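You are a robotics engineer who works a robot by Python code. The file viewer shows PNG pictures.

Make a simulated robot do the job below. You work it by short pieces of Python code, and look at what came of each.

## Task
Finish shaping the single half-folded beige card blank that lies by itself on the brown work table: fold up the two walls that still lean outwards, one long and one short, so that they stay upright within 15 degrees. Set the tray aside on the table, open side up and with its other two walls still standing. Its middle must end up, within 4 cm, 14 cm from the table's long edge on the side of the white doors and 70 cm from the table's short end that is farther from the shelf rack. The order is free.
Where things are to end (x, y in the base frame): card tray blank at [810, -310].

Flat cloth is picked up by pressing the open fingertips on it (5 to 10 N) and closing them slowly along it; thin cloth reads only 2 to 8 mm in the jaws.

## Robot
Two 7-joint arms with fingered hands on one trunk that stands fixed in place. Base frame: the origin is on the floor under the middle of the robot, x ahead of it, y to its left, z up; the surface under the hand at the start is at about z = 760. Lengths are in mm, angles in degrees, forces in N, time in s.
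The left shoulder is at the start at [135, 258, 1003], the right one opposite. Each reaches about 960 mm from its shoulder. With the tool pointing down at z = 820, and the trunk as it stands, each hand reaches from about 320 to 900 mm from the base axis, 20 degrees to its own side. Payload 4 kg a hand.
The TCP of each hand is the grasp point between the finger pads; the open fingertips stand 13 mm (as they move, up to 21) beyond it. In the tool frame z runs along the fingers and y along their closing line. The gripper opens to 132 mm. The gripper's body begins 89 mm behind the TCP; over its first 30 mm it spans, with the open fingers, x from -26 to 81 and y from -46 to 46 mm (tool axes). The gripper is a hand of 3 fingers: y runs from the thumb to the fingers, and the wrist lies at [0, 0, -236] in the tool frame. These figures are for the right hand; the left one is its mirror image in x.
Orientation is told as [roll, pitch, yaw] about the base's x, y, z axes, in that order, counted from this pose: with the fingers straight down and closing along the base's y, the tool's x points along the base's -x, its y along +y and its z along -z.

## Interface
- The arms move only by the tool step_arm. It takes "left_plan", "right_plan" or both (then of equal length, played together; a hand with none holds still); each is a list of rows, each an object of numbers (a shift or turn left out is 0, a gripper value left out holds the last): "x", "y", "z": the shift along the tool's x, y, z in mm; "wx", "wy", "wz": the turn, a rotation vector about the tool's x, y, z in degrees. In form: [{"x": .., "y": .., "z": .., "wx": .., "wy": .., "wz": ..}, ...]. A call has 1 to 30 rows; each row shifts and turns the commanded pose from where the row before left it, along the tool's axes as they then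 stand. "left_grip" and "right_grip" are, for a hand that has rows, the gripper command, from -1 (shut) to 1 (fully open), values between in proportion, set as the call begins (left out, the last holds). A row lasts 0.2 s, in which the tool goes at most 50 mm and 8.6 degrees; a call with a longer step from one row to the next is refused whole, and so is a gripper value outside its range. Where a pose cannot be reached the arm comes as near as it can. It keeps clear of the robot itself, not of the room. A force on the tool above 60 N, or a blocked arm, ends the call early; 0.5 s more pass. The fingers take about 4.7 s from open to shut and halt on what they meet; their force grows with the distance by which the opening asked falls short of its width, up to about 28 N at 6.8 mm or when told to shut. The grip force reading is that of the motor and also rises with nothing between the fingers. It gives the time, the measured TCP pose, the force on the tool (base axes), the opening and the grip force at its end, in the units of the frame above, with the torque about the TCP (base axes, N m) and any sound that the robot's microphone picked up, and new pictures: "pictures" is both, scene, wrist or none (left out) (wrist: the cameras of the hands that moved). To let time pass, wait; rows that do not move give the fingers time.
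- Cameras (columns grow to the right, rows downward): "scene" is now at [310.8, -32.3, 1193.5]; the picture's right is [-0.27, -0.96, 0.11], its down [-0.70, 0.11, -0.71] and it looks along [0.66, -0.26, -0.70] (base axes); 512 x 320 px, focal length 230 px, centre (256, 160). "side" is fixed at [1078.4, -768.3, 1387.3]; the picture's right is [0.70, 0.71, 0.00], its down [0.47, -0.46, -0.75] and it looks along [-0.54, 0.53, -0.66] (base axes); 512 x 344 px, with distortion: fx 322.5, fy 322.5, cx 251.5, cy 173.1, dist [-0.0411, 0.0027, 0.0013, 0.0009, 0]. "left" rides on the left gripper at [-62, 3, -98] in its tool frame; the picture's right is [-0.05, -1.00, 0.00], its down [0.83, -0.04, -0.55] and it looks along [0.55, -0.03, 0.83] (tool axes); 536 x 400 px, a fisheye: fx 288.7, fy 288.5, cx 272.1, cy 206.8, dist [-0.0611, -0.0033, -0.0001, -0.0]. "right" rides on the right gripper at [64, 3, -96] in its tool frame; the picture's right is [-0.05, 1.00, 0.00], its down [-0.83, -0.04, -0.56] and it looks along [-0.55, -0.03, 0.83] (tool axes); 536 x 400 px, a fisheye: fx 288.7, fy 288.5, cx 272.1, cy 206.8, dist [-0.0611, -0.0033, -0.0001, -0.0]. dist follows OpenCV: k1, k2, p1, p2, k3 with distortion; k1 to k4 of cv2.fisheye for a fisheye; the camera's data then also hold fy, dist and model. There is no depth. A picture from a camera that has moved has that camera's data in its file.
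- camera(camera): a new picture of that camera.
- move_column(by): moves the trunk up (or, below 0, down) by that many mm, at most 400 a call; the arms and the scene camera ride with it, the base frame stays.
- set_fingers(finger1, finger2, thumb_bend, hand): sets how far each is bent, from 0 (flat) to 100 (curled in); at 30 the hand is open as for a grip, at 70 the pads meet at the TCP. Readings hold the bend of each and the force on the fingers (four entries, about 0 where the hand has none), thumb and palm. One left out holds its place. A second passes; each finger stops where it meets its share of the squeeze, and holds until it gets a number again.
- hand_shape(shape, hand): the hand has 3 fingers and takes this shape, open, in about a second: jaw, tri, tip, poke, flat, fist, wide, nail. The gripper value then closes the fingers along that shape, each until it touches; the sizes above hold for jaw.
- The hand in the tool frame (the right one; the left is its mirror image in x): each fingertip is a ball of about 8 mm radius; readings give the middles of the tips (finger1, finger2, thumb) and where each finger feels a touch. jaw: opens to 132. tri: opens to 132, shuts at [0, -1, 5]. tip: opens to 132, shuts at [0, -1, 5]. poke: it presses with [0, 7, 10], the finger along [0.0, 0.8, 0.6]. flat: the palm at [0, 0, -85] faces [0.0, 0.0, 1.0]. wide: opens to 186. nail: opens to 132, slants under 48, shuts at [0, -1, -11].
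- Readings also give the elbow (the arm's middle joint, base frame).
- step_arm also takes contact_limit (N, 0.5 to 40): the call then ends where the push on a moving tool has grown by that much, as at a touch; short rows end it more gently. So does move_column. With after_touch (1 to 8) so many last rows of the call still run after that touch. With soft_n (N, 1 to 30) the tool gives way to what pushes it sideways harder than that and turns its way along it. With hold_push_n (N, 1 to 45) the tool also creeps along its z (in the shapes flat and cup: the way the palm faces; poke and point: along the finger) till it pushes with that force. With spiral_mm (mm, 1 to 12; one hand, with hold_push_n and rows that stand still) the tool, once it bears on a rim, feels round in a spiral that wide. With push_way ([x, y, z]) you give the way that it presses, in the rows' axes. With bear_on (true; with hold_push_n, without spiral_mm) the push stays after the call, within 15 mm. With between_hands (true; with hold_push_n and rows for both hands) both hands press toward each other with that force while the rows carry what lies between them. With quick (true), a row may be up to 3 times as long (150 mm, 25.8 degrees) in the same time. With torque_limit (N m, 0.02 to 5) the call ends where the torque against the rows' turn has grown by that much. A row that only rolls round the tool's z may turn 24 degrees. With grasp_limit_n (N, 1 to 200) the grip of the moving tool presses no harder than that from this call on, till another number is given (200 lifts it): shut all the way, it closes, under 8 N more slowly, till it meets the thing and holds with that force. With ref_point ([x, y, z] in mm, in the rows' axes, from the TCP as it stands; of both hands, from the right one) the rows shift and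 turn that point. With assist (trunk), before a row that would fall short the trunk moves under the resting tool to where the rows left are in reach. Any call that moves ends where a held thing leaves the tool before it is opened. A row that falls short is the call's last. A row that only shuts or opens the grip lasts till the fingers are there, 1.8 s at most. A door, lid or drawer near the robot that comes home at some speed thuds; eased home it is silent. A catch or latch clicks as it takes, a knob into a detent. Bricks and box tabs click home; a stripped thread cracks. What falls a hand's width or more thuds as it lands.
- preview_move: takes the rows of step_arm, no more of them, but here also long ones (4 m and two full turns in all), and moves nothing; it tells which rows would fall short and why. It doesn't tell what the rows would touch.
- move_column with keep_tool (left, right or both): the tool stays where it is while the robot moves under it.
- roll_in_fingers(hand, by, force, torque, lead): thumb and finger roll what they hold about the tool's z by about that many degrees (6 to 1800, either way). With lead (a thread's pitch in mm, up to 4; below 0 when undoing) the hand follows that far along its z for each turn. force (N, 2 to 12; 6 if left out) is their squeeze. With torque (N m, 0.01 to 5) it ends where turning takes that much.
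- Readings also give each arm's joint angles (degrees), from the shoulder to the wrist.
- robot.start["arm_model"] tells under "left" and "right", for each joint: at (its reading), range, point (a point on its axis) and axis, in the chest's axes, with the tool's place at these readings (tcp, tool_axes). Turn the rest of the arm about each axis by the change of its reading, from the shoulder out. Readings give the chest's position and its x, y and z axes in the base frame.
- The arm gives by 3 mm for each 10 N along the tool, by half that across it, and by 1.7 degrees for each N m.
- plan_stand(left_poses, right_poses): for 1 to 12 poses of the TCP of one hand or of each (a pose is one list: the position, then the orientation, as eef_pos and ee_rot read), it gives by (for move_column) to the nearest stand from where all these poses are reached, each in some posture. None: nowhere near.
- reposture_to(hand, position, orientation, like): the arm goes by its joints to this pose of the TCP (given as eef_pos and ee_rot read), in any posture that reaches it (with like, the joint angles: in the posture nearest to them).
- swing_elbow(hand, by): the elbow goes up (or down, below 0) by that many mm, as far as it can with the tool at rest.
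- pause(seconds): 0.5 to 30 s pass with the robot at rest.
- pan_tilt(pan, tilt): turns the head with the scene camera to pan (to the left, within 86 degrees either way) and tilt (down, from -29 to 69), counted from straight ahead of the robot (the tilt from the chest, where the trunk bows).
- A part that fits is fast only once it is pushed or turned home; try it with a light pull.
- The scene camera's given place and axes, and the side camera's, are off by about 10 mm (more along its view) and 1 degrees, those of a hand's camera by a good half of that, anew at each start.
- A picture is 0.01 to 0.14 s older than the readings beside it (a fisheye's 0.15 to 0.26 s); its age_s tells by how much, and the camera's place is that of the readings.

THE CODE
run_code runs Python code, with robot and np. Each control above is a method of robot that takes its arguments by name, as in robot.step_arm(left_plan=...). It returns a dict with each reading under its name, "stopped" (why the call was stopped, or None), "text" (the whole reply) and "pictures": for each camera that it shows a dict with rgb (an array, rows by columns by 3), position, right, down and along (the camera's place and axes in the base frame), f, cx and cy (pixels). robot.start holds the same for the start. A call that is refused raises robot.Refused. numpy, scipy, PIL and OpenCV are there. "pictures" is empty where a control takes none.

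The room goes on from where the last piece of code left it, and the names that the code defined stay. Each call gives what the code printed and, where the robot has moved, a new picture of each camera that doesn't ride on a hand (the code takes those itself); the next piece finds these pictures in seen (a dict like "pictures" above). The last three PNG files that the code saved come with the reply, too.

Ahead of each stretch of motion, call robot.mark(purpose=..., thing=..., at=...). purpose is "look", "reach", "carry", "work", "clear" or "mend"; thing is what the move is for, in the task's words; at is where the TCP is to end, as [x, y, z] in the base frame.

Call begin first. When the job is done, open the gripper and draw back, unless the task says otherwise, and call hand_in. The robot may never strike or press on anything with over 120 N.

Request:
begin()

```text
The code runs in /workdir/runs/start0.
t: 0.0
left_eef_pos: [484.8, 68.7, 1036.5]
left_ee_rot: [0.2, 0.1, 0.0]
left_wrist_force: [-0.6, -0.1, 0.3]
left_ft_torque: [-0.01, 0.02, -0.03]
left_grip_width: 131.8
left_grasp_force: 0.0
left_shape: jaw
left_bend: [30.0, 30.0, 30.0]
left_finger forces: [0.1, 0.1, 0.1, 0.0, 0.1, 0.1]
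left_fingertips: [[-12.3, 73.4, 5.2], [12.1, 74.0, 4.9], [1.4, -75.3, 3.8]]
left_joint angles: [130.1, 29.6, -70.1, 97.3, -69.6, 115.2, -14.9]
left_elbow: [430.0, 398.8, 1106.3]
right_eef_pos: [517.8, -437.7, 1015.5]
right_ee_rot: [-0.1, 0.1, 0.0]
right_wrist_force: [-0.4, 0.0, -1.3]
right_ft_torque: [-0.01, -0.02, 0.0]
right_grip_width: 132.2
right_grasp_force: 0.1
right_shape: jaw
right_bend: [30.0, 30.0, 30.0]
right_finger forces: [0.0, 0.0, 0.0, 0.0, 0.0, 0.1]
right_fingertips: [[11.9, 74.4, 4.3], [-12.3, 73.8, 5.2], [-0.1, -75.2, 4.5]]
right_joint angles: [166.9, 75.7, -115.9, 94.8, -74.7, 115.7, 109.7]
right_elbow: [211.2, -579.9, 1086.0]
trunk travel left (down, up): [-69.0, 393.0]
chest position: [103.2, -0.6, 1016.5]
chest axes: [[0.922, 0.0004, -0.3871], [0.0002, 1.0, 0.0014], [0.3871, -0.0014, 0.922]]
head pan, tilt: [-16.7, 22.8]
at 0 s; pictures: scene, side
```

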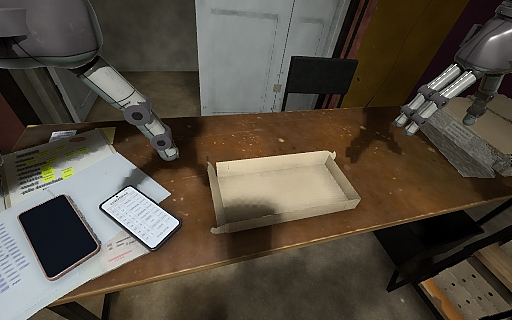

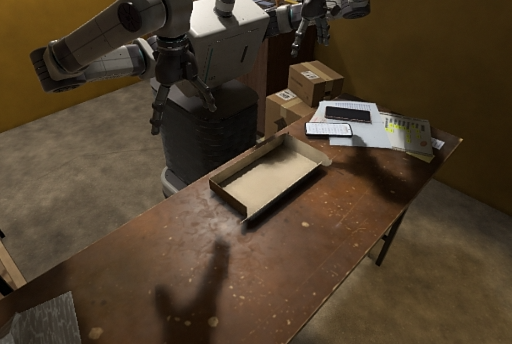

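```python
from PIL import Image
import cv2, json
print(robot.start.keys())
print(robot.start['text'] if 'text' in robot.start else '')
print(json.dumps(robot.start['arm_model'],default=str)[:3000])
P={}
for c in ['scene','side','left','right']:
    r=robot.camera(camera=c)
    p=r['pictures'][c]; P[c]=p
    print(c,{k:v for k,v in p.items() if k!='rgb'})
def crop(p,box,s,name):
    im=Image.fromarray(p['rgb']).crop(box); im=im.resize((im.width*s,im.height*s),Image.LANCZOS); im.save(name)
crop(P['scene'],(190,130,380,250),6,'a.png')
crop(P['side'],(195,120,345,235),7,'b.png')
Image.fromarray(np.hstack([P['left']['rgb'],P['right']['rgb']])).save('c.png')
```

```text
dict_keys(['stopped', 'text', 't', 'left_eef_pos', 'left_ee_rot', 'left_wrist_force', 'left_ft_torque', 'left_grip_width', 'left_grasp_force', 'left_shape', 'left_bend', 'left_finger forces', 'left_fingertips', 'left_joint angles', 'left_elbow', 'right_eef_pos', 'right_ee_rot', 'right_wrist_force', 'right_ft_torque', 'right_grip_width', 'right_grasp_force', 'right_shape', 'right_bend', 'right_finger forces', 'right_fingertips', 'right_joint angles', 'right_elbow', 'trunk travel left (down, up)', 'chest position', 'chest axes', 'head pan, tilt', 'pictures', 'arm_model'])
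t: 0.0
left_eef_pos: [484.8, 68.7, 1036.5]
left_ee_rot: [0.2, 0.1, 0.0]
left_wrist_force: [-0.6, -0.1, 0.3]
left_ft_torque: [-0.01, 0.02, -0.03]
left_grip_width: 131.8
left_grasp_force: 0.0
left_shape: jaw
left_bend: [30.0, 30.0, 30.0]
left_finger forces: [0.1, 0.1, 0.1, 0.0, 0.1, 0.1]
left_fingertips: [[-12.3, 73.4, 5.2], [12.1, 74.0, 4.9], [1.4, -75.3, 3.8]]
left_joint angles: [130.1, 29.6, -70.1, 97.3, -69.6, 115.2, -14.9]
left_elbow: [430.0, 398.8, 1106.3]
right_eef_pos: [517.8, -437.7, 1015.5]
right_ee_rot: [-0.1, 0.1, 0.0]
right_wrist_force: [-0.4, 0.0, -1.3]
right_ft_torque: [-0.01, -0.02, 0.0]
right_grip_width: 132.2
right_grasp_force: 0.1
right_shape: jaw
right_bend: [30.0, 30.0, 30.0]
right_finger forces: [0.0, 0.0, 0.0, 0.0, 0.0, 0.1]
right_fingertips: [[11.9, 74.4, 4.3], [-12.3, 73.8, 5.2], [-0.1, -75.2, 4.5]]
right_joint angles: [166.9, 75.7, -115.9, 94.8, -74.7, 115.7, 109.7]
right_elbow: [211.2, -579.9, 1086.0]
trunk travel left (down, up): [-69.0, 393.0]
chest position: [103.2, -0.6, 1016.5]
chest axes: [[0.922, 0.0004, -0.3871], [0.0002, 1.0, 0.0014], [0.3871, -0.0014, 0.922]]
head pan, tilt: [-16.7, 22.8]
{"left": {"at": [130.05, 29.55, -70.11, 97.28, -69.55, 115.22, -14.95], "range": [[-66.0, 170.0], [-23.0, 147.0], [-147.0, 147.0], [2.0, 144.0], [-164.0, 164.0], [-115.0, 115.0], [-172.0, 172.0]], "point": [[34.2, 186.0, -0.9], [34.2, 259.6, -1.0], [101.8, 309.9, 56.3], [263.6, 401.4, 207.9], [290.5, 309.5, 285.5], [244.5, 71.6, 383.6], [266.0, 71.5, 333.0]], "axis": [[-0.0005, -1.0, 0.0013], [-0.6478, 0.0013, 0.7618], [-0.663, -0.4936, -0.5629], [0.7369, -0.2972, -0.6072], [-0.0473, 0.8733, -0.4848], [0.8893, 0.2579, 0.3777], [-0.3914, 0.0019, 0.9202]], "slides": [false, false, false, false, false, false, false], "tcp": [337.0, 71.2, 166.1], "tool_axes":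 [[-0.9202, 0.0001, -0.3914], [0.0008, 1.0, -0.0017], [0.3914, -0.0019, -0.9202]]}, "right": {"at": [166.9, 75.67, -115.92, 94.83, -74.74, 115.65, 109.65], "range": [[-66.0, 170.0], [-23.0, 147.0], [-147.0, 147.0], [2.0, 144.0], [-164.0, 164.0], [-115.0, 115.0], [-172.0, 172.0]], "point": [[34.0, -183.2, -0.4], [34.0, -256.8, -0.4], [39.5, -355.5, 24.4], [71.9, -578.7, 105.8], [148.2, -572.3, 202.4], [283.1, -434.0, 378.5], [304.6, -434.1, 327.9]], "axis": [[-0.0005, -1.0, 0.0013], [0.9752, -0.0008, -0.2211], [0.0542, -0.9686, 0.2427], [-0.7835, 0.1094, 0.6117], [0.6123, 0.3041, 0.7298], [-0.3087, 0.9418, -0.1334], [0.3911, -0.0022, -0.9204]], "slides": [false, false, false, false, false, false, false], "tcp": [375.5, -434.5, 161.0], "tool_axes": [[-0.9204, 0.0, -0.3911], [0.0009, 1.0, -0.002], [0.3911, -0.0022, -0.9204]]}}
scene {'position': array([ 310.8,  -32.3, 1193.5]), 'right': array([-0.2653, -0.9579,  0.11  ]), 'down': array([-0.6993,  0.1127, -0.7059]), 'along': array([ 0.6638, -0.2642, -0.6997]), 'f': 229.9, 'cx': 256.0, 'cy': 160.0, 'age_s': 0.128}
side {'position': array([1078.4, -768.3, 1387.3]), 'right': array([0.704 , 0.7102, 0.    ]), 'down': array([ 0.4663, -0.4622, -0.7543]), 'along': array([-0.5357,  0.531 , -0.6566]), 'f': 322.5, 'cx': 251.5, 'cy': 173.1, 'fy': 322.5, 'dist': array([-0.0411,  0.0027,  0.0013,  0.0009,  0.    ]), 'model': 'radial', 'age_s': 0.111}
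left {'position': array([ 547.9,   70.9, 1132.4]), 'right': array([ 0.0513, -0.9987, -0.0017]), 'down': array([-0.8294, -0.0435,  0.5568]), 'along': array([-0.5562, -0.0271, -0.8306]), 'f': 288.7, 'cx': 272.1, 'cy': 206.8, 'fy': 288.5, 'dist': array([-0.0611, -0.0033, -0.0001, -0.    ]), 'model': 'fisheye', 'age_s': 0.198}
right {'position': array([ 454.5, -434.3, 1111. ]), 'right': array([5.230e-02, 9.986e-01, 3.000e-04]), 'down': array([ 0.8317, -0.0437,  0.5535]), 'along': array([ 0.5528, -0.0286, -0.8328]), 'f': 288.7, 'cx': 272.1, 'cy': 206.8, 'fy': 288.5, 'dist': array([-0.0611, -0.0033, -0.0001, -0.    ]), 'model': 'fisheye', 'age_s': 0.243}
at 0 s; pictures: a.png, b.png, c.png
```

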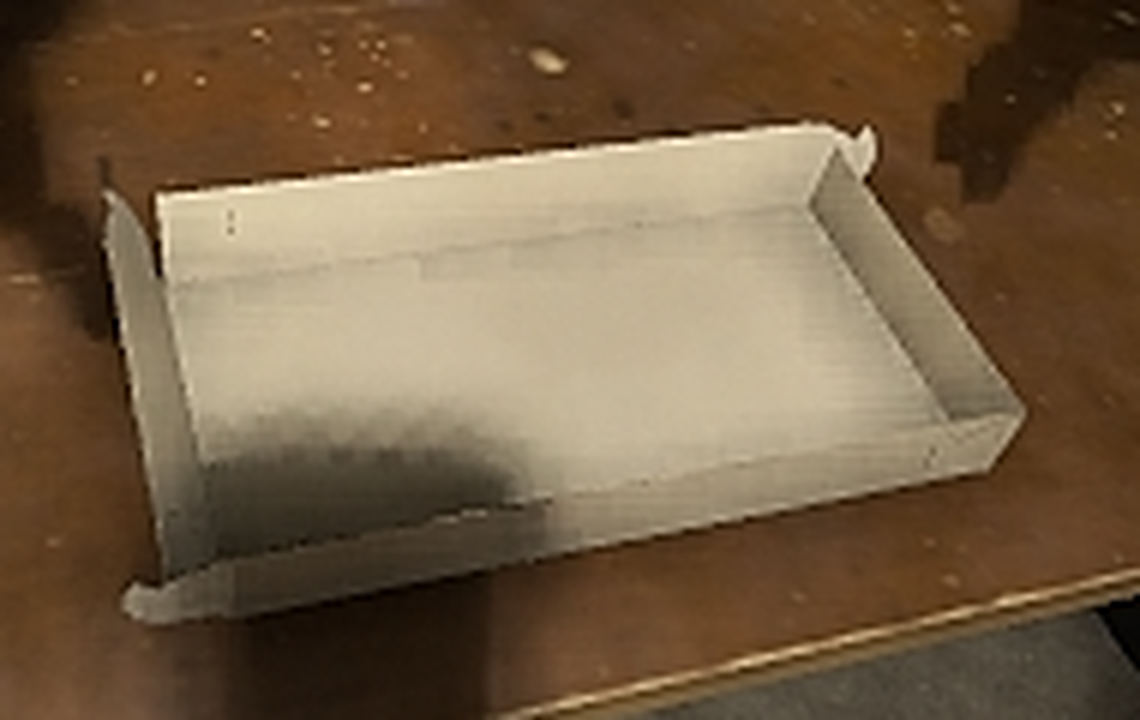

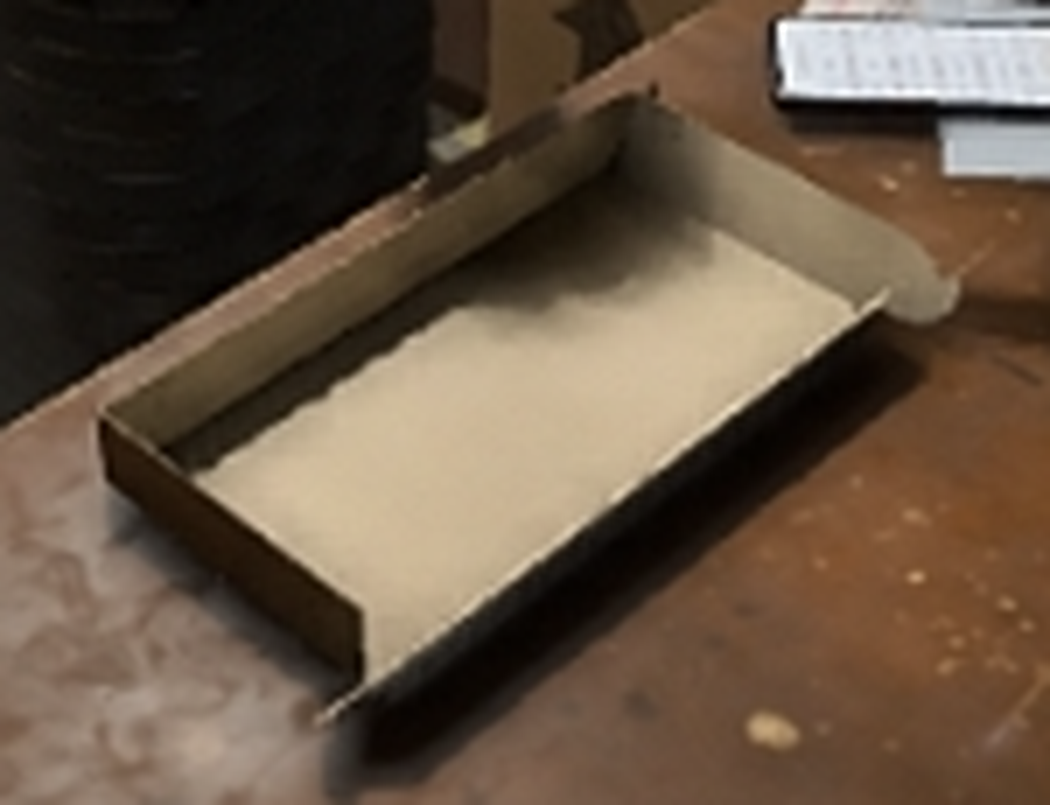

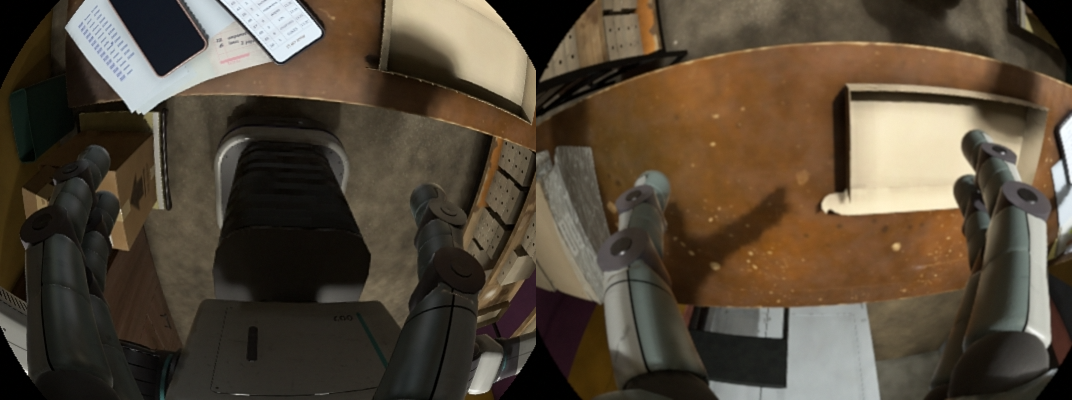

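```python
crop(P['right'],(270,60,536,240),5,'a.png')
crop(P['left'],(340,0,536,150),6,'b.png')
def ray(p,u,v):
    f=p['f'];fy=p.get('fy',f)
    K=np.array([[f,0,p['cx']],[0,fy,p['cy']],[0,0,1.]])
    pt=np.array([[[u,v]]],float)
    m=p.get('model')
    if m=='fisheye': x,y=cv2.fisheye.undistortPoints(pt,K,np.array(p['dist'],float))[0,0]
    elif m=='radial': x,y=cv2.undistortPoints(pt,K,np.array(p['dist'],float))[0,0]
    else: x,y=(u-p['cx'])/f,(v-p['cy'])/fy
    d=x*np.array(p['right'])+y*np.array(p['down'])+np.array(p['along'])
    return np.array(p['position'],float),d/np.linalg.norm(d)
def onz(p,u,v,z):
    o,d=ray(p,u,v); return o+d*(z-o[2])/d[2]
def proj(p,X):
    X=np.atleast_2d(np.array(X,float))-p['position']
    c=np.stack([X@p['right'],X@p['down'],X@p['along']],1)
    f=p['f'];fy=p.get('fy',f)
    K=np.array([[f,0,p['cx']],[0,fy,p['cy']],[0,0,1.]])
    m=p.get('model')
    if m=='fisheye': return cv2.fisheye.projectPoints(c[None],np.zeros(3),np.zeros(3),K,np.array(p['dist'],float))[0][0]
    return cv2.projectPoints(c,np.zeros(3),np.zeros(3),K,np.array(p['dist'],float) if m else np.zeros(5))[0][:,0]
def tri(obs):
    A=np.zeros((3,3));b=np.zeros(3);R=[]
    for p,u,v in obs:
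        o,d=ray(p,u,v);M=np.eye(3)-np.outer(d,d);A+=M;b+=M@o;R.append((o,M))
    X=np.linalg.solve(A,b)
    return X.round(1),[round(float(np.linalg.norm(M@(X-o))),1) for o,M in R]
S=lambda x,y:(P['scene'],190+(x+.5)/6-.5,130+(y+.5)/6-.5)
D=lambda x,y:(P['side'],195+(x+.5)/7-.5,120+(y+.5)/7-.5)
for n,a,b in [('near right top',(1025,410),(102,412)),('far right top short',(838,150),(360,608)),('far left top long',(158,195),(888,292)),('far left floor',(172,288),(857,311)),('near right bottom',(988,470),(108,478)),('far wall ear tip',(868,128),(318,720)),('near ear tip',(130,585),(655,85)),('short ear tip',(108,190),(955,282))]:
    print(n,tri([S(*a),D(*b)]), onz(*S(*a),760).round(),onz(*D(*b),760).round())
```

```text
near right top (array([ 531.7, -387.2,  796. ]), [2.0, 2.0]) [ 553. -417.  760.] [ 497. -365.  760.]
far right top short (array([ 676.5, -386.4,  794.1]), [2.1, 2.1]) [ 709. -415.  760.] [ 652. -366.  760.]
far left top long (array([698.6, -90.4, 787.3]), [6.5, 6.5]) [731. -90. 760.] [679. -68. 760.]
far left floor (array([677.8, -87.8, 759.9]), [0.4, 0.4]) [678. -88. 760.] [678. -88. 760.]
near right bottom (array([ 529.7, -387. ,  758.9]), [1.7, 1.7]) [ 530. -385.  760.] [ 529. -389.  760.]
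far wall ear tip (array([ 697.9, -423. ,  781.1]), [5.5, 5.5]) [ 722. -439.  760.] [ 681. -415.  760.]
near ear tip (array([530.8, -52.9, 792.3]), [1.7, 1.7]) [550. -53. 760.] [501. -16. 760.]
short ear tip (array([711.8, -68. , 785. ]), [1.4, 1.4]) [738. -69. 760.] [696. -41. 760.]
at 0 s; pictures: a.png, b.png
```

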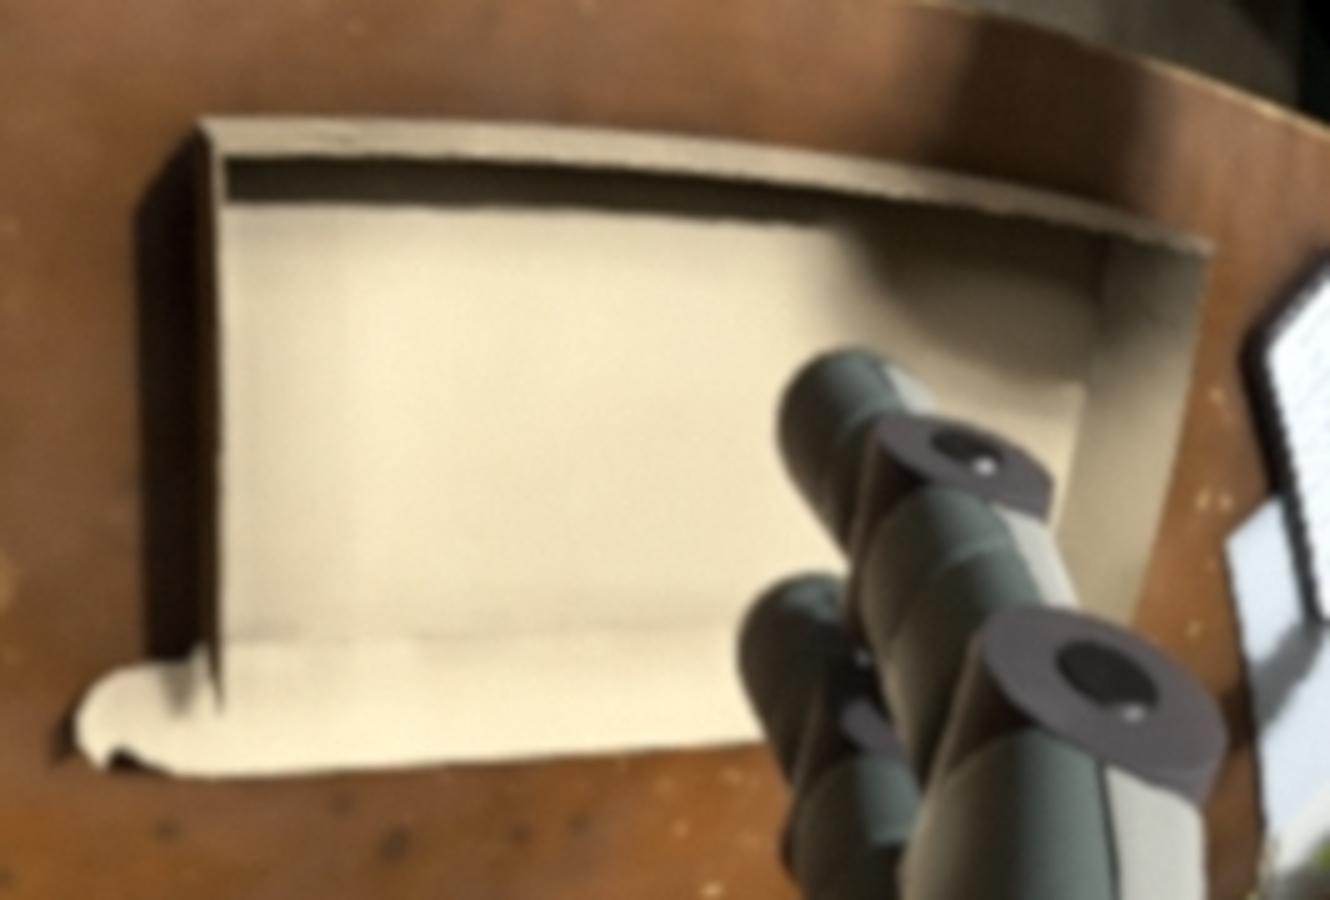

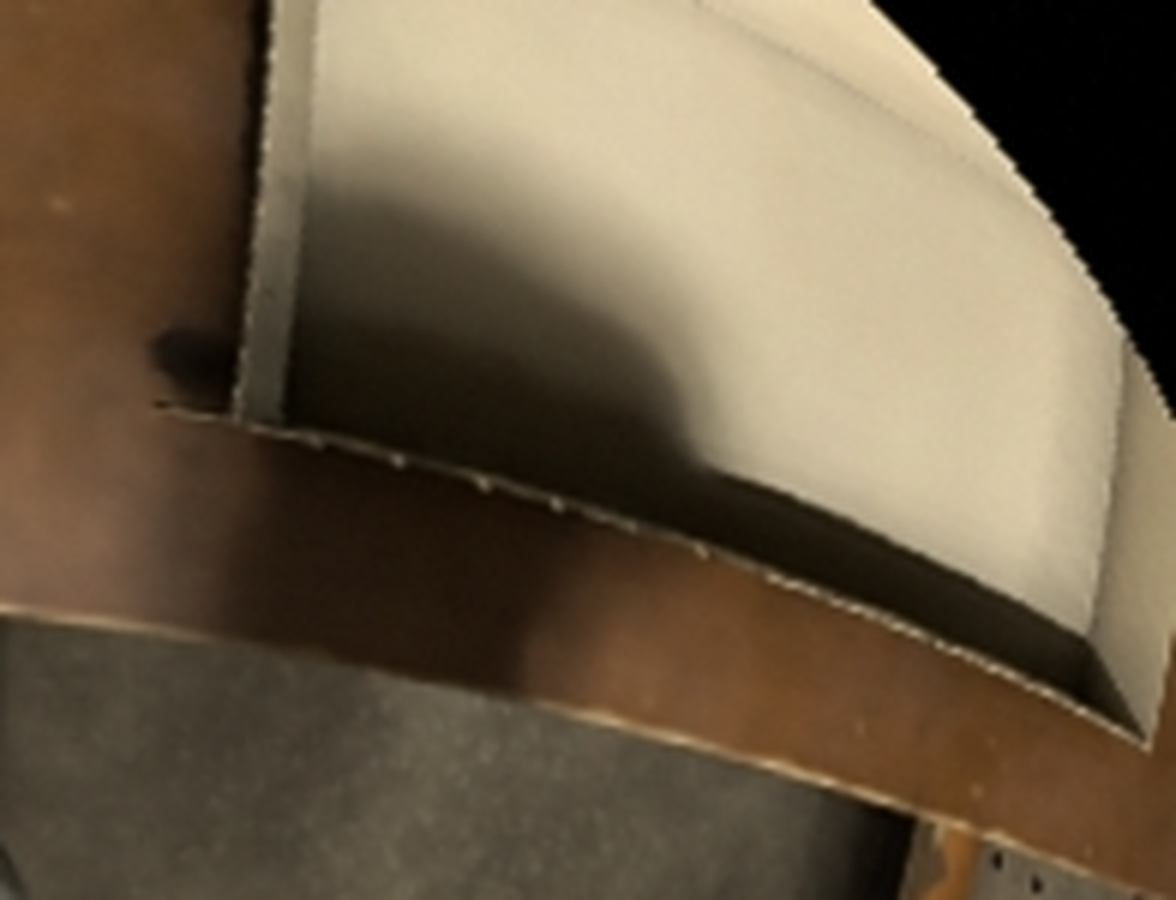

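```python
Rr=lambda x,y:(P['right'],270+(x+.5)/5-.5,60+(y+.5)/5-.5)
Ll=lambda x,y:(P['left'],340+(x+.5)/6-.5,(y+.5)/6-.5)
print('near right top',tri([S(1025,410),D(102,412),Rr(202,120),Ll(1147,748)]),onz(*Rr(202,120),796),onz(*Ll(1147,748),796))
print('near right floor',onz(*Rr(224,158),761),onz(*Ll(1088,638),761))
print('far right floor',onz(*Rr(224,645),761),onz(*S(810,205),761))
print('far right top short',tri([S(838,150),D(360,608),Rr(219,712)]))
print('left near floor',onz(*Rr(1105,238),761),onz(*Ll(285,425),761))
print('left near top',tri([Rr(1205,258),Ll(236,420),S(163,585),D(655,100)]))
print('near ear tip',tri([S(130,585),D(655,85),Ll(158,405)]))
print('table far',[onz(P['scene'],u,v,760).round() for u,v in [(25,125),(200,116),(400,106)]], [onz(P['side'],u,v,760).round() for u,v in [(462,139),(292,343)]],[onz(P['right'],u,v,760).round() for u,v in [(200,307),(330,303)]])
print('table left',[onz(P['scene'],u,v,760).round() for u,v in [(25,125),(14,148)]], [onz(P['side'],u,v,760).round() for u,v in [(462,139),(436,128)]],onz(P['left'],69,107,760))
crop(P['scene'],(40,30,200,180),6,'a.png')
crop(P['side'],(120,0,240,145),7,'b.png')
crop(P['scene'],(380,0,512,150),7,'c.png')
```

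```text
near right top (array([ 521.9, -389.1,  793.4]), [11.8, 5.7, 17.5, 3.0]) [ 504.73278768 -395.47217928  796.        ] [ 523.27149743 -390.14029481  796.        ]
near right floor [ 520.21863589 -385.905309    761.        ] [ 546.37011445 -386.68049083  761.        ]
far right floor [ 659.14626893 -385.11318207  761.        ] [ 676.26393236 -381.7434376   761.        ]
far right top short (array([ 672.1, -386.6,  789.9]), [7.4, 1.3, 8.3])
left near floor [516.73212659 -92.97843351 761.        ] [526.65697384 -83.50346581 761.        ]
left near top (array([525.3, -59.9, 786.1]), [14.7, 2.4, 7.4, 7.8])
near ear tip (array([528.9, -48.6, 789.4]), [5.3, 2.7, 5.6])
table far [array([950., 388., 760.]), array([943., -71., 760.]), array([ 928., -863.,  760.])] [array([949., 380., 760.]), array([ 961., -546.,  760.])] [array([ 932., -611.,  760.]), array([ 929., -341.,  760.])]
table left [array([950., 388., 760.]), array([856., 379., 760.])] [array([949., 380., 760.]), array([857., 383., 760.])] [474.83029421 395.48052378 760.        ]
at 0 s; pictures: a.png, b.png, c.png
```

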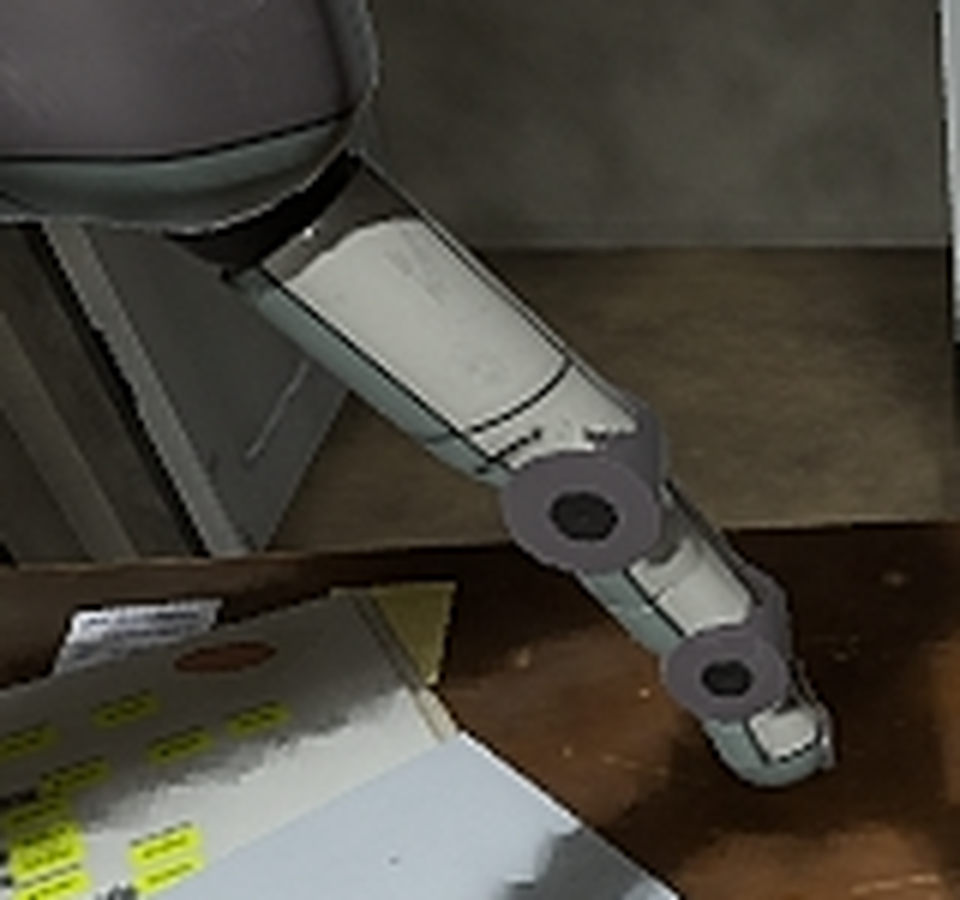

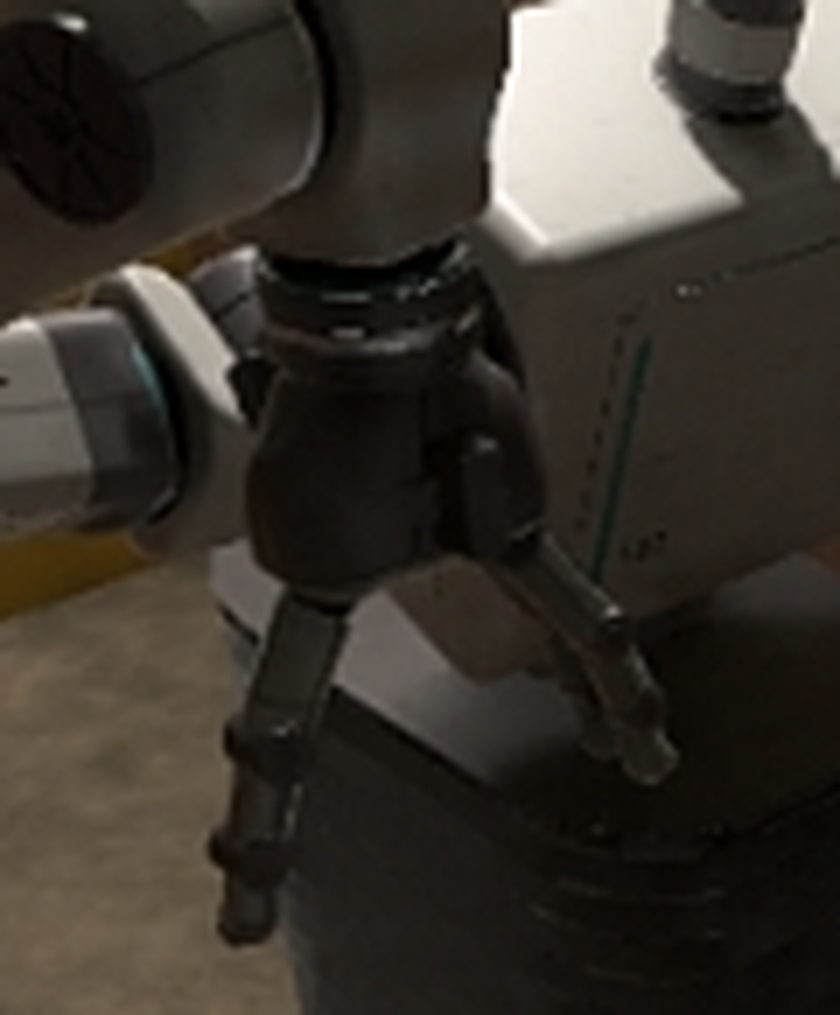

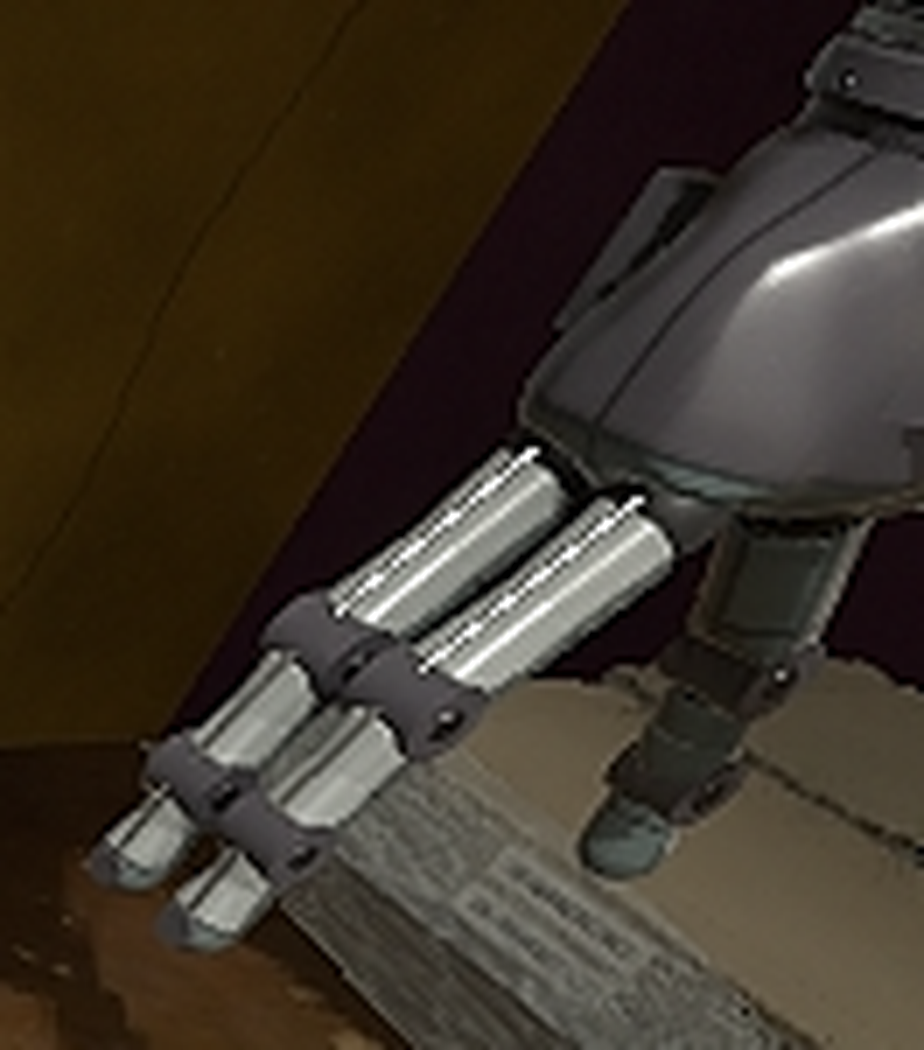

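```python
from scipy.spatial.transform import Rotation as Rot, Slerp
def onx(p,u,v,x):
    o,d=ray(p,u,v); return o+d*(x-o[0])/d[0]
for n,(x,y),xx in [('base',(300,215),484),('j2',(583,515),472),('j3',(727,677),474),('tip',(772,725),483.5)]:
    print(n,(onx(P['scene'],40+x/6-.4,30+y/6-.4,xx)-np.array(robot.start['left_eef_pos'])).round(1))
R0=np.diag([-1.,1,-1])
def Rm(rpy): return Rot.from_euler('xyz',rpy,degrees=True).as_matrix()@R0
def rpy(R): return Rot.from_matrix(R@R0.T).as_euler('xyz',degrees=True)
def rows_from(p0,Ra,poses):
    rows=[];p=np.array(p0,float);R=Ra
    for q,Q in poses:
        d=R.T@(np.array(q)-p);w=Rot.from_matrix(R.T@Q).as_rotvec(degrees=True)
        rows.append(dict(zip(['x','y','z','wx','wy','wz'],[float(a) for a in (*d,*w)])));p=np.array(q,float);R=Q
    return rows
st=robot.start
def cur(h): return np.array(st[h+'_eef_pos'],float),Rm(st[h+'_ee_rot'])
def prev(h,L):
    r=robot.preview_move(**{h+'_plan':rows_from(*cur(h),[(p,Rm(o) if np.ndim(o)==1 else o) for p,o in L])}); print(r['text'])
prev('right',[([590,-320,850],[0,0,0]),([590,-320,775],[0,0,0]),([797,-393,775],[0,0,0]),([797,-393,860],[0,0,0])])
prev('right',[([590,-320,850],[0,-12,0]),([590,-320,775],[0,-12,0]),([797,-393,775],[0,-12,0]),([780,-393,860],[0,-12,0])])
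prev('left',[([605,-40,850],[10,0,0]),([605,-40,785],[10,0,0]),([605,-85,785],[10,0,0]),([725,-60,830],[15,0,-45]),([725,-170,785],[0,-15,-90]),([670,-170,785],[0,-15,-90])])
prev('left',[([605,-40,850],[10,0,0]),([605,-40,785],[10,0,0]),([605,-85,785],[10,0,0]),([725,-60,830],[15,0,-45]),([725,-170,785],[0,15,-90]),([670,-170,785],[0,15,-90])])
prev('left',[([605,-40,850],[20,0,0]),([605,-40,785],[20,0,0]),([605,-85,785],[20,0,0]),([735,-60,830],[20,0,0]),([735,-190,785],[25,0,0]),([670,-190,785],[25,0,0])])
print(Rm([20,0,0]),Rm([0,15,-90]),Rm([0,-12,0]))
```

```text
base [ -0.8 -43.   82.9]
j2 [-12.8 -64.7  50.3]
j3 [-10.8 -76.5  20.6]
tip [ -1.3 -80.    2.1]
every row is in reach
right fingertips at the last pose, as now bent (base frame): [[785.0, -317.0, 856.0], [809.0, -317.0, 856.0], [797.0, -466.0, 857.0]]
every row is in reach
right fingertips at the last pose, as now bent (base frame): [[769.0, -317.0, 854.0], [792.0, -317.0, 859.0], [781.0, -466.0, 857.0]]
every row is in reach
left fingertips at the last pose, as now bent (base frame): [[743.0, -183.0, 785.0], [743.0, -160.0, 779.0], [594.0, -171.0, 783.0]]
left hand would fall short: row 5, 6 (row 5: the arm would meet the robot's body; short by 66.0 mm and 26.0 degrees; no clear posture reaches the last pose from here; it does with the tool turned by [-11.0, -10.0, -3.0] degrees about the base axes; with assist the robot looks for a place from which the rows are in reach)
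left fingertips at the last pose, as now bent (base frame): [[743.0, -181.0, 779.0], [743.0, -157.0, 785.0], [594.0, -169.0, 783.0]]
left hand would fall short: row 4, 5, 6 (row 4: the arm would meet the robot's body; short by 21.0 mm and 0.0 degrees; no clear posture reaches the last pose from here; it does with the tool turned by [-21.0, -19.0, -9.0] degrees about the base axes; with assist the robot looks for a place from which the rows are in reach)
left fingertips at the last pose, as now bent (base frame): [[681.0, -121.0, 813.0], [657.0, -121.0, 813.0], [670.0, -257.0, 752.0]]
[[-1.          0.          0.        ]
 [ 0.          0.93969262  0.34202014]
 [ 0.          0.34202014 -0.93969262]] [[-1.66533454e-16  1.00000000e+00 -2.77555756e-17]
 [ 9.65925826e-01  1.66533454e-16  2.58819045e-01]
 [ 2.58819045e-01  0.00000000e+00 -9.65925826e-01]] [[-0.9781476   0.          0.20791169]
 [ 0.          1.          0.        ]
 [-0.20791169  0.         -0.9781476 ]]
at 0 s; pictures: scene, side
```

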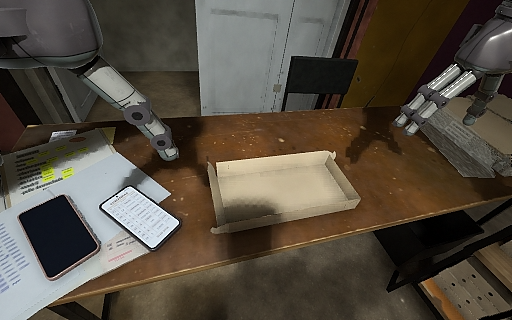

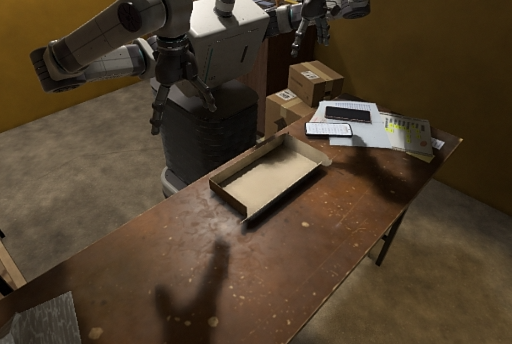

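```python
def ease(n): 
    t=np.arange(1,n+1)/n; return 0.5*(3*t**2-2*t**3)+0.5*t if n<6 else 3*t**2-2*t**3
def bez(C,t):
    C=[np.array(c,float) for c in C]
    while len(C)>1: C=[(1-t)*a+t*b for a,b in zip(C,C[1:])]
    return C[0]
cmd={h:cur(h) for h in ['left','right']}
def path(h,C,o,n,lin=False,frm=None):
    p,R=frm or cmd[h]; Q=R if o is None else (Rm(o) if np.ndim(o)==1 else o)
    sl=Slerp([0,1],Rot.from_matrix([R,Q]))
    T=np.arange(1,n+1)/n if lin else ease(n)
    return [(bez([p]+C,t),sl(min(t,1)).as_matrix()) for t in T]
def show(r,hs=('left','right')):
    print('t',r['t'],'stopped',r['stopped'],[l for l in r['text'].split('\n') if 'sound' in l.lower() or 'heard' in l.lower() or 'click' in l.lower()])
    for h in hs: print(' ',h,r[h+'_eef_pos'],r[h+'_ee_rot'],'F',r[h+'_wrist_force'],'w',r[h+'_grip_width'],'ff',r[h+'_finger forces'])
def go(left=None,right=None,**kw):
    global st
    a={}
    for h,L in [('left',left),('right',right)]:
        if L: a[h+'_plan']=rows_from(*cmd[h],L)
    st=robot.step_arm(**a,**kw)
    for h,L in [('left',left),('right',right)]:
        if L: cmd[h]=cur(h) if (st['stopped'] or 'hold_push_n' in kw) else L[-1]
    show(st); return st
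def tips(h):
    p,R=cur(h); return (p+np.array(st[h+'_fingertips'])@R.T).round(1)
robot.mark(purpose='reach',thing='card tray blank',at=[595,-312,835])
r=go(left=path('left',[[590,-70,950],[603,-86,840]],[0,0,0],13),right=path('right',[[585,-322,940],[595,-312,835]],[0,0,0],13),left_grip=0,right_grip=0,pictures='both')
print(r['text'])
P1={c:robot.camera(camera=c)['pictures'][c] for c in ['left','right','scene','side']}
crop(P1['left'],(0,0,536,400),2,'a.png');crop(P1['right'],(0,0,536,400),2,'b.png')
print(tips('left'),tips('right'))
```

```text
t 3.9 stopped None []
  left [602.8, -86.2, 841.0] [0.2, 0.1, 0.0] F [-0.1, -0.2, -0.3] w 65.4 ff [0.0, 0.0, 0.1, 0.0, 0.0, 0.0]
  right [594.0, -310.6, 835.2] [0.0, 0.1, 0.0] F [-0.3, 0.1, -0.1] w 66.6 ff [0.0, 0.0, 0.1, 0.0, 0.0, 0.0]
t: 3.9
left_eef_pos: [602.8, -86.2, 841.0]
left_ee_rot: [0.2, 0.1, 0.0]
left_wrist_force: [-0.1, -0.2, -0.3]
left_ft_torque: [-0.02, 0.0, -0.03]
left_grip_width: 65.4
left_grasp_force: 0.1
left_shape: jaw
left_bend: [50.0, 50.0, 50.0]
left_finger forces: [0.0, 0.0, 0.1, 0.0, 0.0, 0.0]
left_fingertips: [[-12.0, 40.5, 5.3], [12.9, 41.0, 4.4], [0.1, -41.7, 3.7]]
left_joint angles: [126.0, 6.6, -96.7, 72.0, -75.9, 89.3, -25.5]
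left_elbow: [469.0, 266.1, 1074.6]
right_eef_pos: [594.0, -310.6, 835.2]
right_ee_rot: [0.0, 0.1, 0.0]
right_wrist_force: [-0.3, 0.1, -0.1]
right_ft_torque: [-0.02, 0.0, 0.04]
right_grip_width: 66.6
right_grasp_force: 0.0
right_shape: jaw
right_bend: [50.0, 50.0, 50.0]
right_finger forces: [0.0, 0.0, 0.1, 0.0, 0.0, 0.0]
right_fingertips: [[11.7, 41.3, 5.2], [-11.4, 41.3, 5.2], [0.0, -43.2, 3.8]]
right_joint angles: [140.2, 63.1, -113.7, 100.1, -77.9, 89.1, 124.4]
right_elbow: [300.9, -549.3, 1074.7]
left joints allow a turn about the tool's z of: [140.0, -200.0]
right joints allow a turn about the tool's z of: [50.0, -290.0]
trunk travel left (down, up): [-69.0, 393.0]
chest position: [104.7, -3.2, 1016.6]
chest axes: [[0.9218, 0.0007, -0.3877], [0.0, 1.0, 0.0017], [0.3877, -0.0016, 0.9218]]
head pan, tilt: [-16.7, 22.8]
[[ 614.8  -45.7  835.8]
 [ 589.9  -45.2  836.8]
 [ 602.7 -127.9  837.2]] [[ 582.3 -269.3  830. ]
 [ 605.4 -269.3  830. ]
 [ 594.  -353.8  831.4]]
at 4 s; pictures: scene, side, a.png, b.png
```

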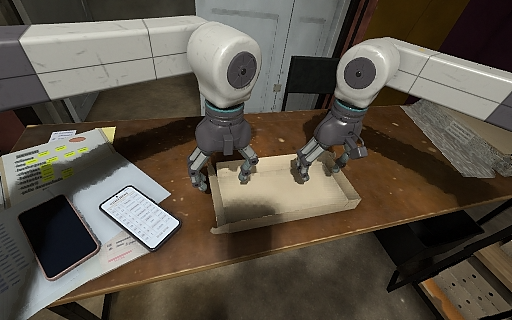

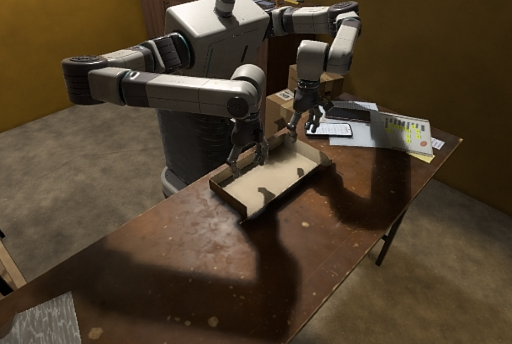

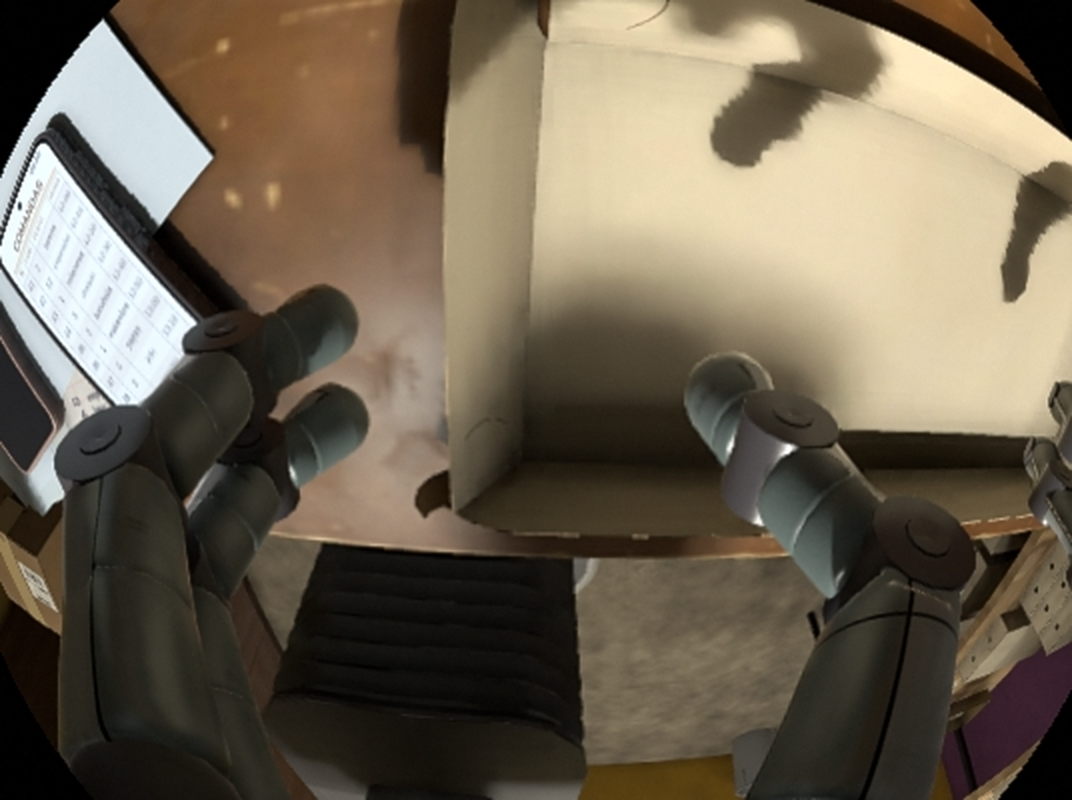

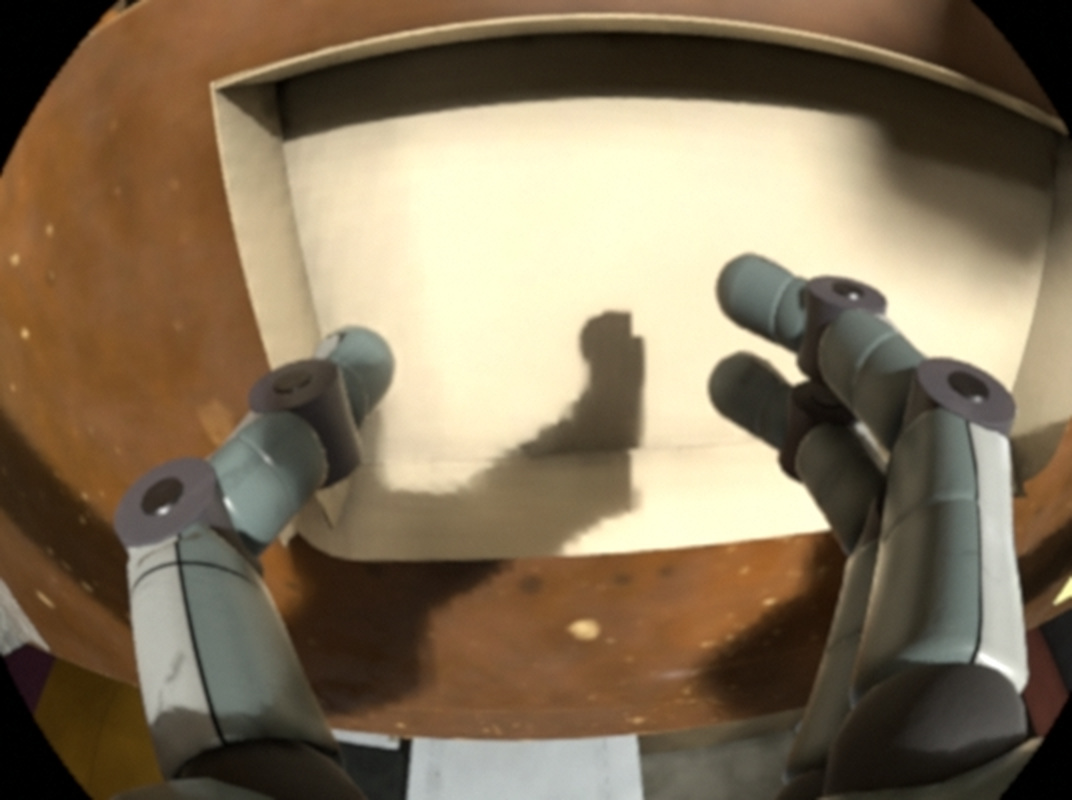

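```python
from scipy.optimize import least_squares
cams=['scene','side','left','right']
def corr(p,e):
    q=dict(p);B=np.stack([p['right'],p['down'],p['along']],1)
    B2=B@Rot.from_rotvec(e[3:],degrees=True).as_matrix()
    q['position']=np.array(p['position'])+B@e[:3];q['right'],q['down'],q['along']=B2.T;return q
ZF=761
def model(t):
    cx,cy,yaw,W,L,H,af,al,an,ar=t[:10];s=lambda a:H*np.sin(np.radians(a));c=lambda a:H*np.cos(np.radians(a))
    m={'NR':[-W/2,-L/2,0],'NL':[-W/2,L/2,0],'FR':[W/2,-L/2,0],'FL':[W/2,L/2,0],
    'fR':[W/2+s(af),-L/2,c(af)],'fL':[W/2+s(af),L/2,c(af)],'nR':[-W/2-s(an),-L/2,c(an)],'nL':[-W/2-s(an),L/2,c(an)],
    'lN':[-W/2,L/2+s(al),c(al)],'lF':[W/2,L/2+s(al),c(al)],'rN':[-W/2,-L/2-s(ar),c(ar)],'rF':[W/2,-L/2-s(ar),c(ar)]}
    Q=Rot.from_euler('z',yaw,degrees=True).as_matrix()
    return {k:Q@np.array(v)+[cx,cy,ZF] for k,v in m.items()}
h2=lambda c,p,x,y:(c,p,(x+.5)/2-.5,(y+.5)/2-.5)
obs=[]
def add(k,c,puv): obs.append((k,c,*puv))
for k,xy in [('nR',(1025,410)),('rF',(838,150)),('fL',(158,195)),('FL',(172,288)),('NR',(988,470)),('FR',(810,205)),(('fL','fR'),(700,133)),(('lN','lF'),(130,380)),(('nL','nR'),(480,513))]: add(k,'scene',S(*xy))
for k,xy in [('nR',(102,412)),('rF',(360,608)),('fL',(888,292)),('NR',(108,478)),('FR',(362,680)),(('FL','NL'),(780,263)),(('lN','lF'),(780,172)),(('fL','fR'),(620,497)),(('nL','nR'),(400,232))]: add(k,'side',D(*xy))
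for k,xy in [('nR',(202,120)),('NR',(224,158)),('FR',(224,645)),('rF',(219,712)),(('fL','fR'),(500,763)),(('FL','NL'),(1080,420)),(('lN','lF'),(1165,500))]: add(k,'right',Rr(*xy))
for k,xy in [('nR',(1147,748)),('NR',(1088,638)),(('FL','NL'),(310,150)),(('lN','lF'),(260,170)),(('nL','nR'),(650,535))]: add(k,'left',Ll(*xy))
for k,xy in [('FL',(546,40)),('NL',(523,460)),('lN',(453,511)),(('lN','lF'),(443,250)),(('lN','lF'),(452,40)),(('FL','FR'),(950,130)),(('fL','fR'),(950,70)),(('nL','nR'),(700,534)),(('NL','NR'),(940,468))]: obs.append((k,*h2('left',P1['left'],*xy)))
for k,xy in [('nR',(213,86)),('rN',(213,86)),('NR',(278,84)),('rF',(333,527)),(('FL','FR'),(700,445)),(('FL','FR'),(450,461)),(('fL','fR'),(450,561)),(('fL','fR'),(780,537)),(('nL','nR'),(600,15)),(('NL','NR'),(600,33)),(('FL','NL'),(1040,270)),(('NR','FR'),(300,240))]: obs.append((k,*h2('right',P1['right'],*xy)))
tl,tr=tips('left'),tips('right')
for X,xy in zip(tl,[(322,321),(335,417),(724,393)]): obs.append((X,*h2('left',P1['left'],*xy)))
for X,xy in zip(tr,[(752,289),(743,385),(357,364)]): obs.append((X,*h2('right',P1['right'],*xy)))
def resid(k,m,p,u,v):
    o,d=ray(p,u,v)
    if isinstance(k,tuple):
        n=np.cross(m[k[0]]-o,m[k[1]]-o);return [p['f']*(d@n)/np.linalg.norm(n)]
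    X=m[k] if isinstance(k,str) else k
    return list((proj(p,X)[0]-[u,v])*(1 if isinstance(k,str) else .6))
def F(x):
    m=model(x);E={c:x[10+6*i:16+6*i] for i,c in enumerate(cams)};out=[]
    for k,c,p,u,v in obs: out+=resid(k,m,corr(p,E[c]),u,v)
    for c in cams: out+=list(E[c]/(np.array([8,8,12,.8,.8,.8])*(1 if c in('scene','side') else .6)))
    return np.array(out)
sol=least_squares(F,np.r_[603,-237,0,147,300,36,37,35,0,0,np.zeros(24)],loss='soft_l1')
T=sol.x[:10];E={c:sol.x[10+6*i:16+6*i] for i,c in enumerate(cams)}
print(T.round(1),{c:E[c].round(1) for c in cams},np.sqrt((sol.fun**2).mean()),sol.fun.round(1))
print({k:v.round(1) for k,v in model(T).items()})
```

```text
[ 5.997e+02 -2.404e+02 -0.000e+00  1.509e+02  3.059e+02  3.910e+01
  3.040e+01  3.670e+01  1.700e+00  5.000e-01] {'scene': array([  2.5,   2.1, -16.5,   0.2,   0.2,  -0.1]), 'side': array([ -1.5,  -1.4, -15.1,   0.1,  -0.2,  -0.4]), 'left': array([ 3.5,  3.9,  3.9,  0.1,  0.3, -0.1]), 'right': array([-1.6,  9.5,  2. , -0.3, -0.2,  0.6])} 1.6641294882506787 [ 0.5  0.6  0.1 -1.1  0.2  0.3 -0.8 -0.2 -0.6 -0.3  0.1 -0.3 -0.5 -0.3
 -0.3 -0.5 -0.5  0.2  0.3  3.  -1.8  0.1  0.5  0.1  0.3  1.2 -0.3 -0.9
 -0.2  3.8  6.5 -5.1 -5.8 -3.9  1.6  0.3  3.3 -0.5 -0.2  0.1  0.8 -0.6
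 -1.8  9.5 -0.2 -0.1  0.3  0.2  0.   0.3 -1.   0.3 -0.3 -0.7  1.2 -2.7
  1.4 -0.8  0.4  0.7 -0.1  0.5  2.  -1.1 -1.5 -0.2  1.8  0.2 -0.9 -1.9
 -1.1 -0.  -0.4 -0.6  0.3  0.3 -0.4 -0.1  2.2 -0.7  0.1  0.2  0.2 -0.2
  0.1 -0.6  0.4  0.3  0.3 -1.4  0.2  0.3 -0.2 -0.2 -0.2 -1.3  0.2 -0.3
 -0.5  0.7  0.8  0.5  0.3  0.7 -0.1 -0.3  2.   0.3 -0.5 -0.4  1.2]
{'NR': array([ 524.2, -393.4,  761. ]), 'NL': array([524.3, -87.5, 761. ]), 'FR': array([ 675.2, -393.4,  761. ]), 'FL': array([675.2, -87.5, 761. ]), 'fR': array([ 695. , -393.4,  794.7]), 'fL': array([695. , -87.5, 794.7]), 'nR': array([ 523.1, -393.4,  800.1]), 'nL': array([523.1, -87.5, 800.1]), 'lN': array([524.3, -64.1, 792.4]), 'lF': array([675.2, -64.1, 792.4]), 'rN': array([ 524.2, -393.7,  800.1]), 'rF': array([ 675.2, -393.7,  800.1])}
at 4 s; pictures: none, as the robot has not moved
```

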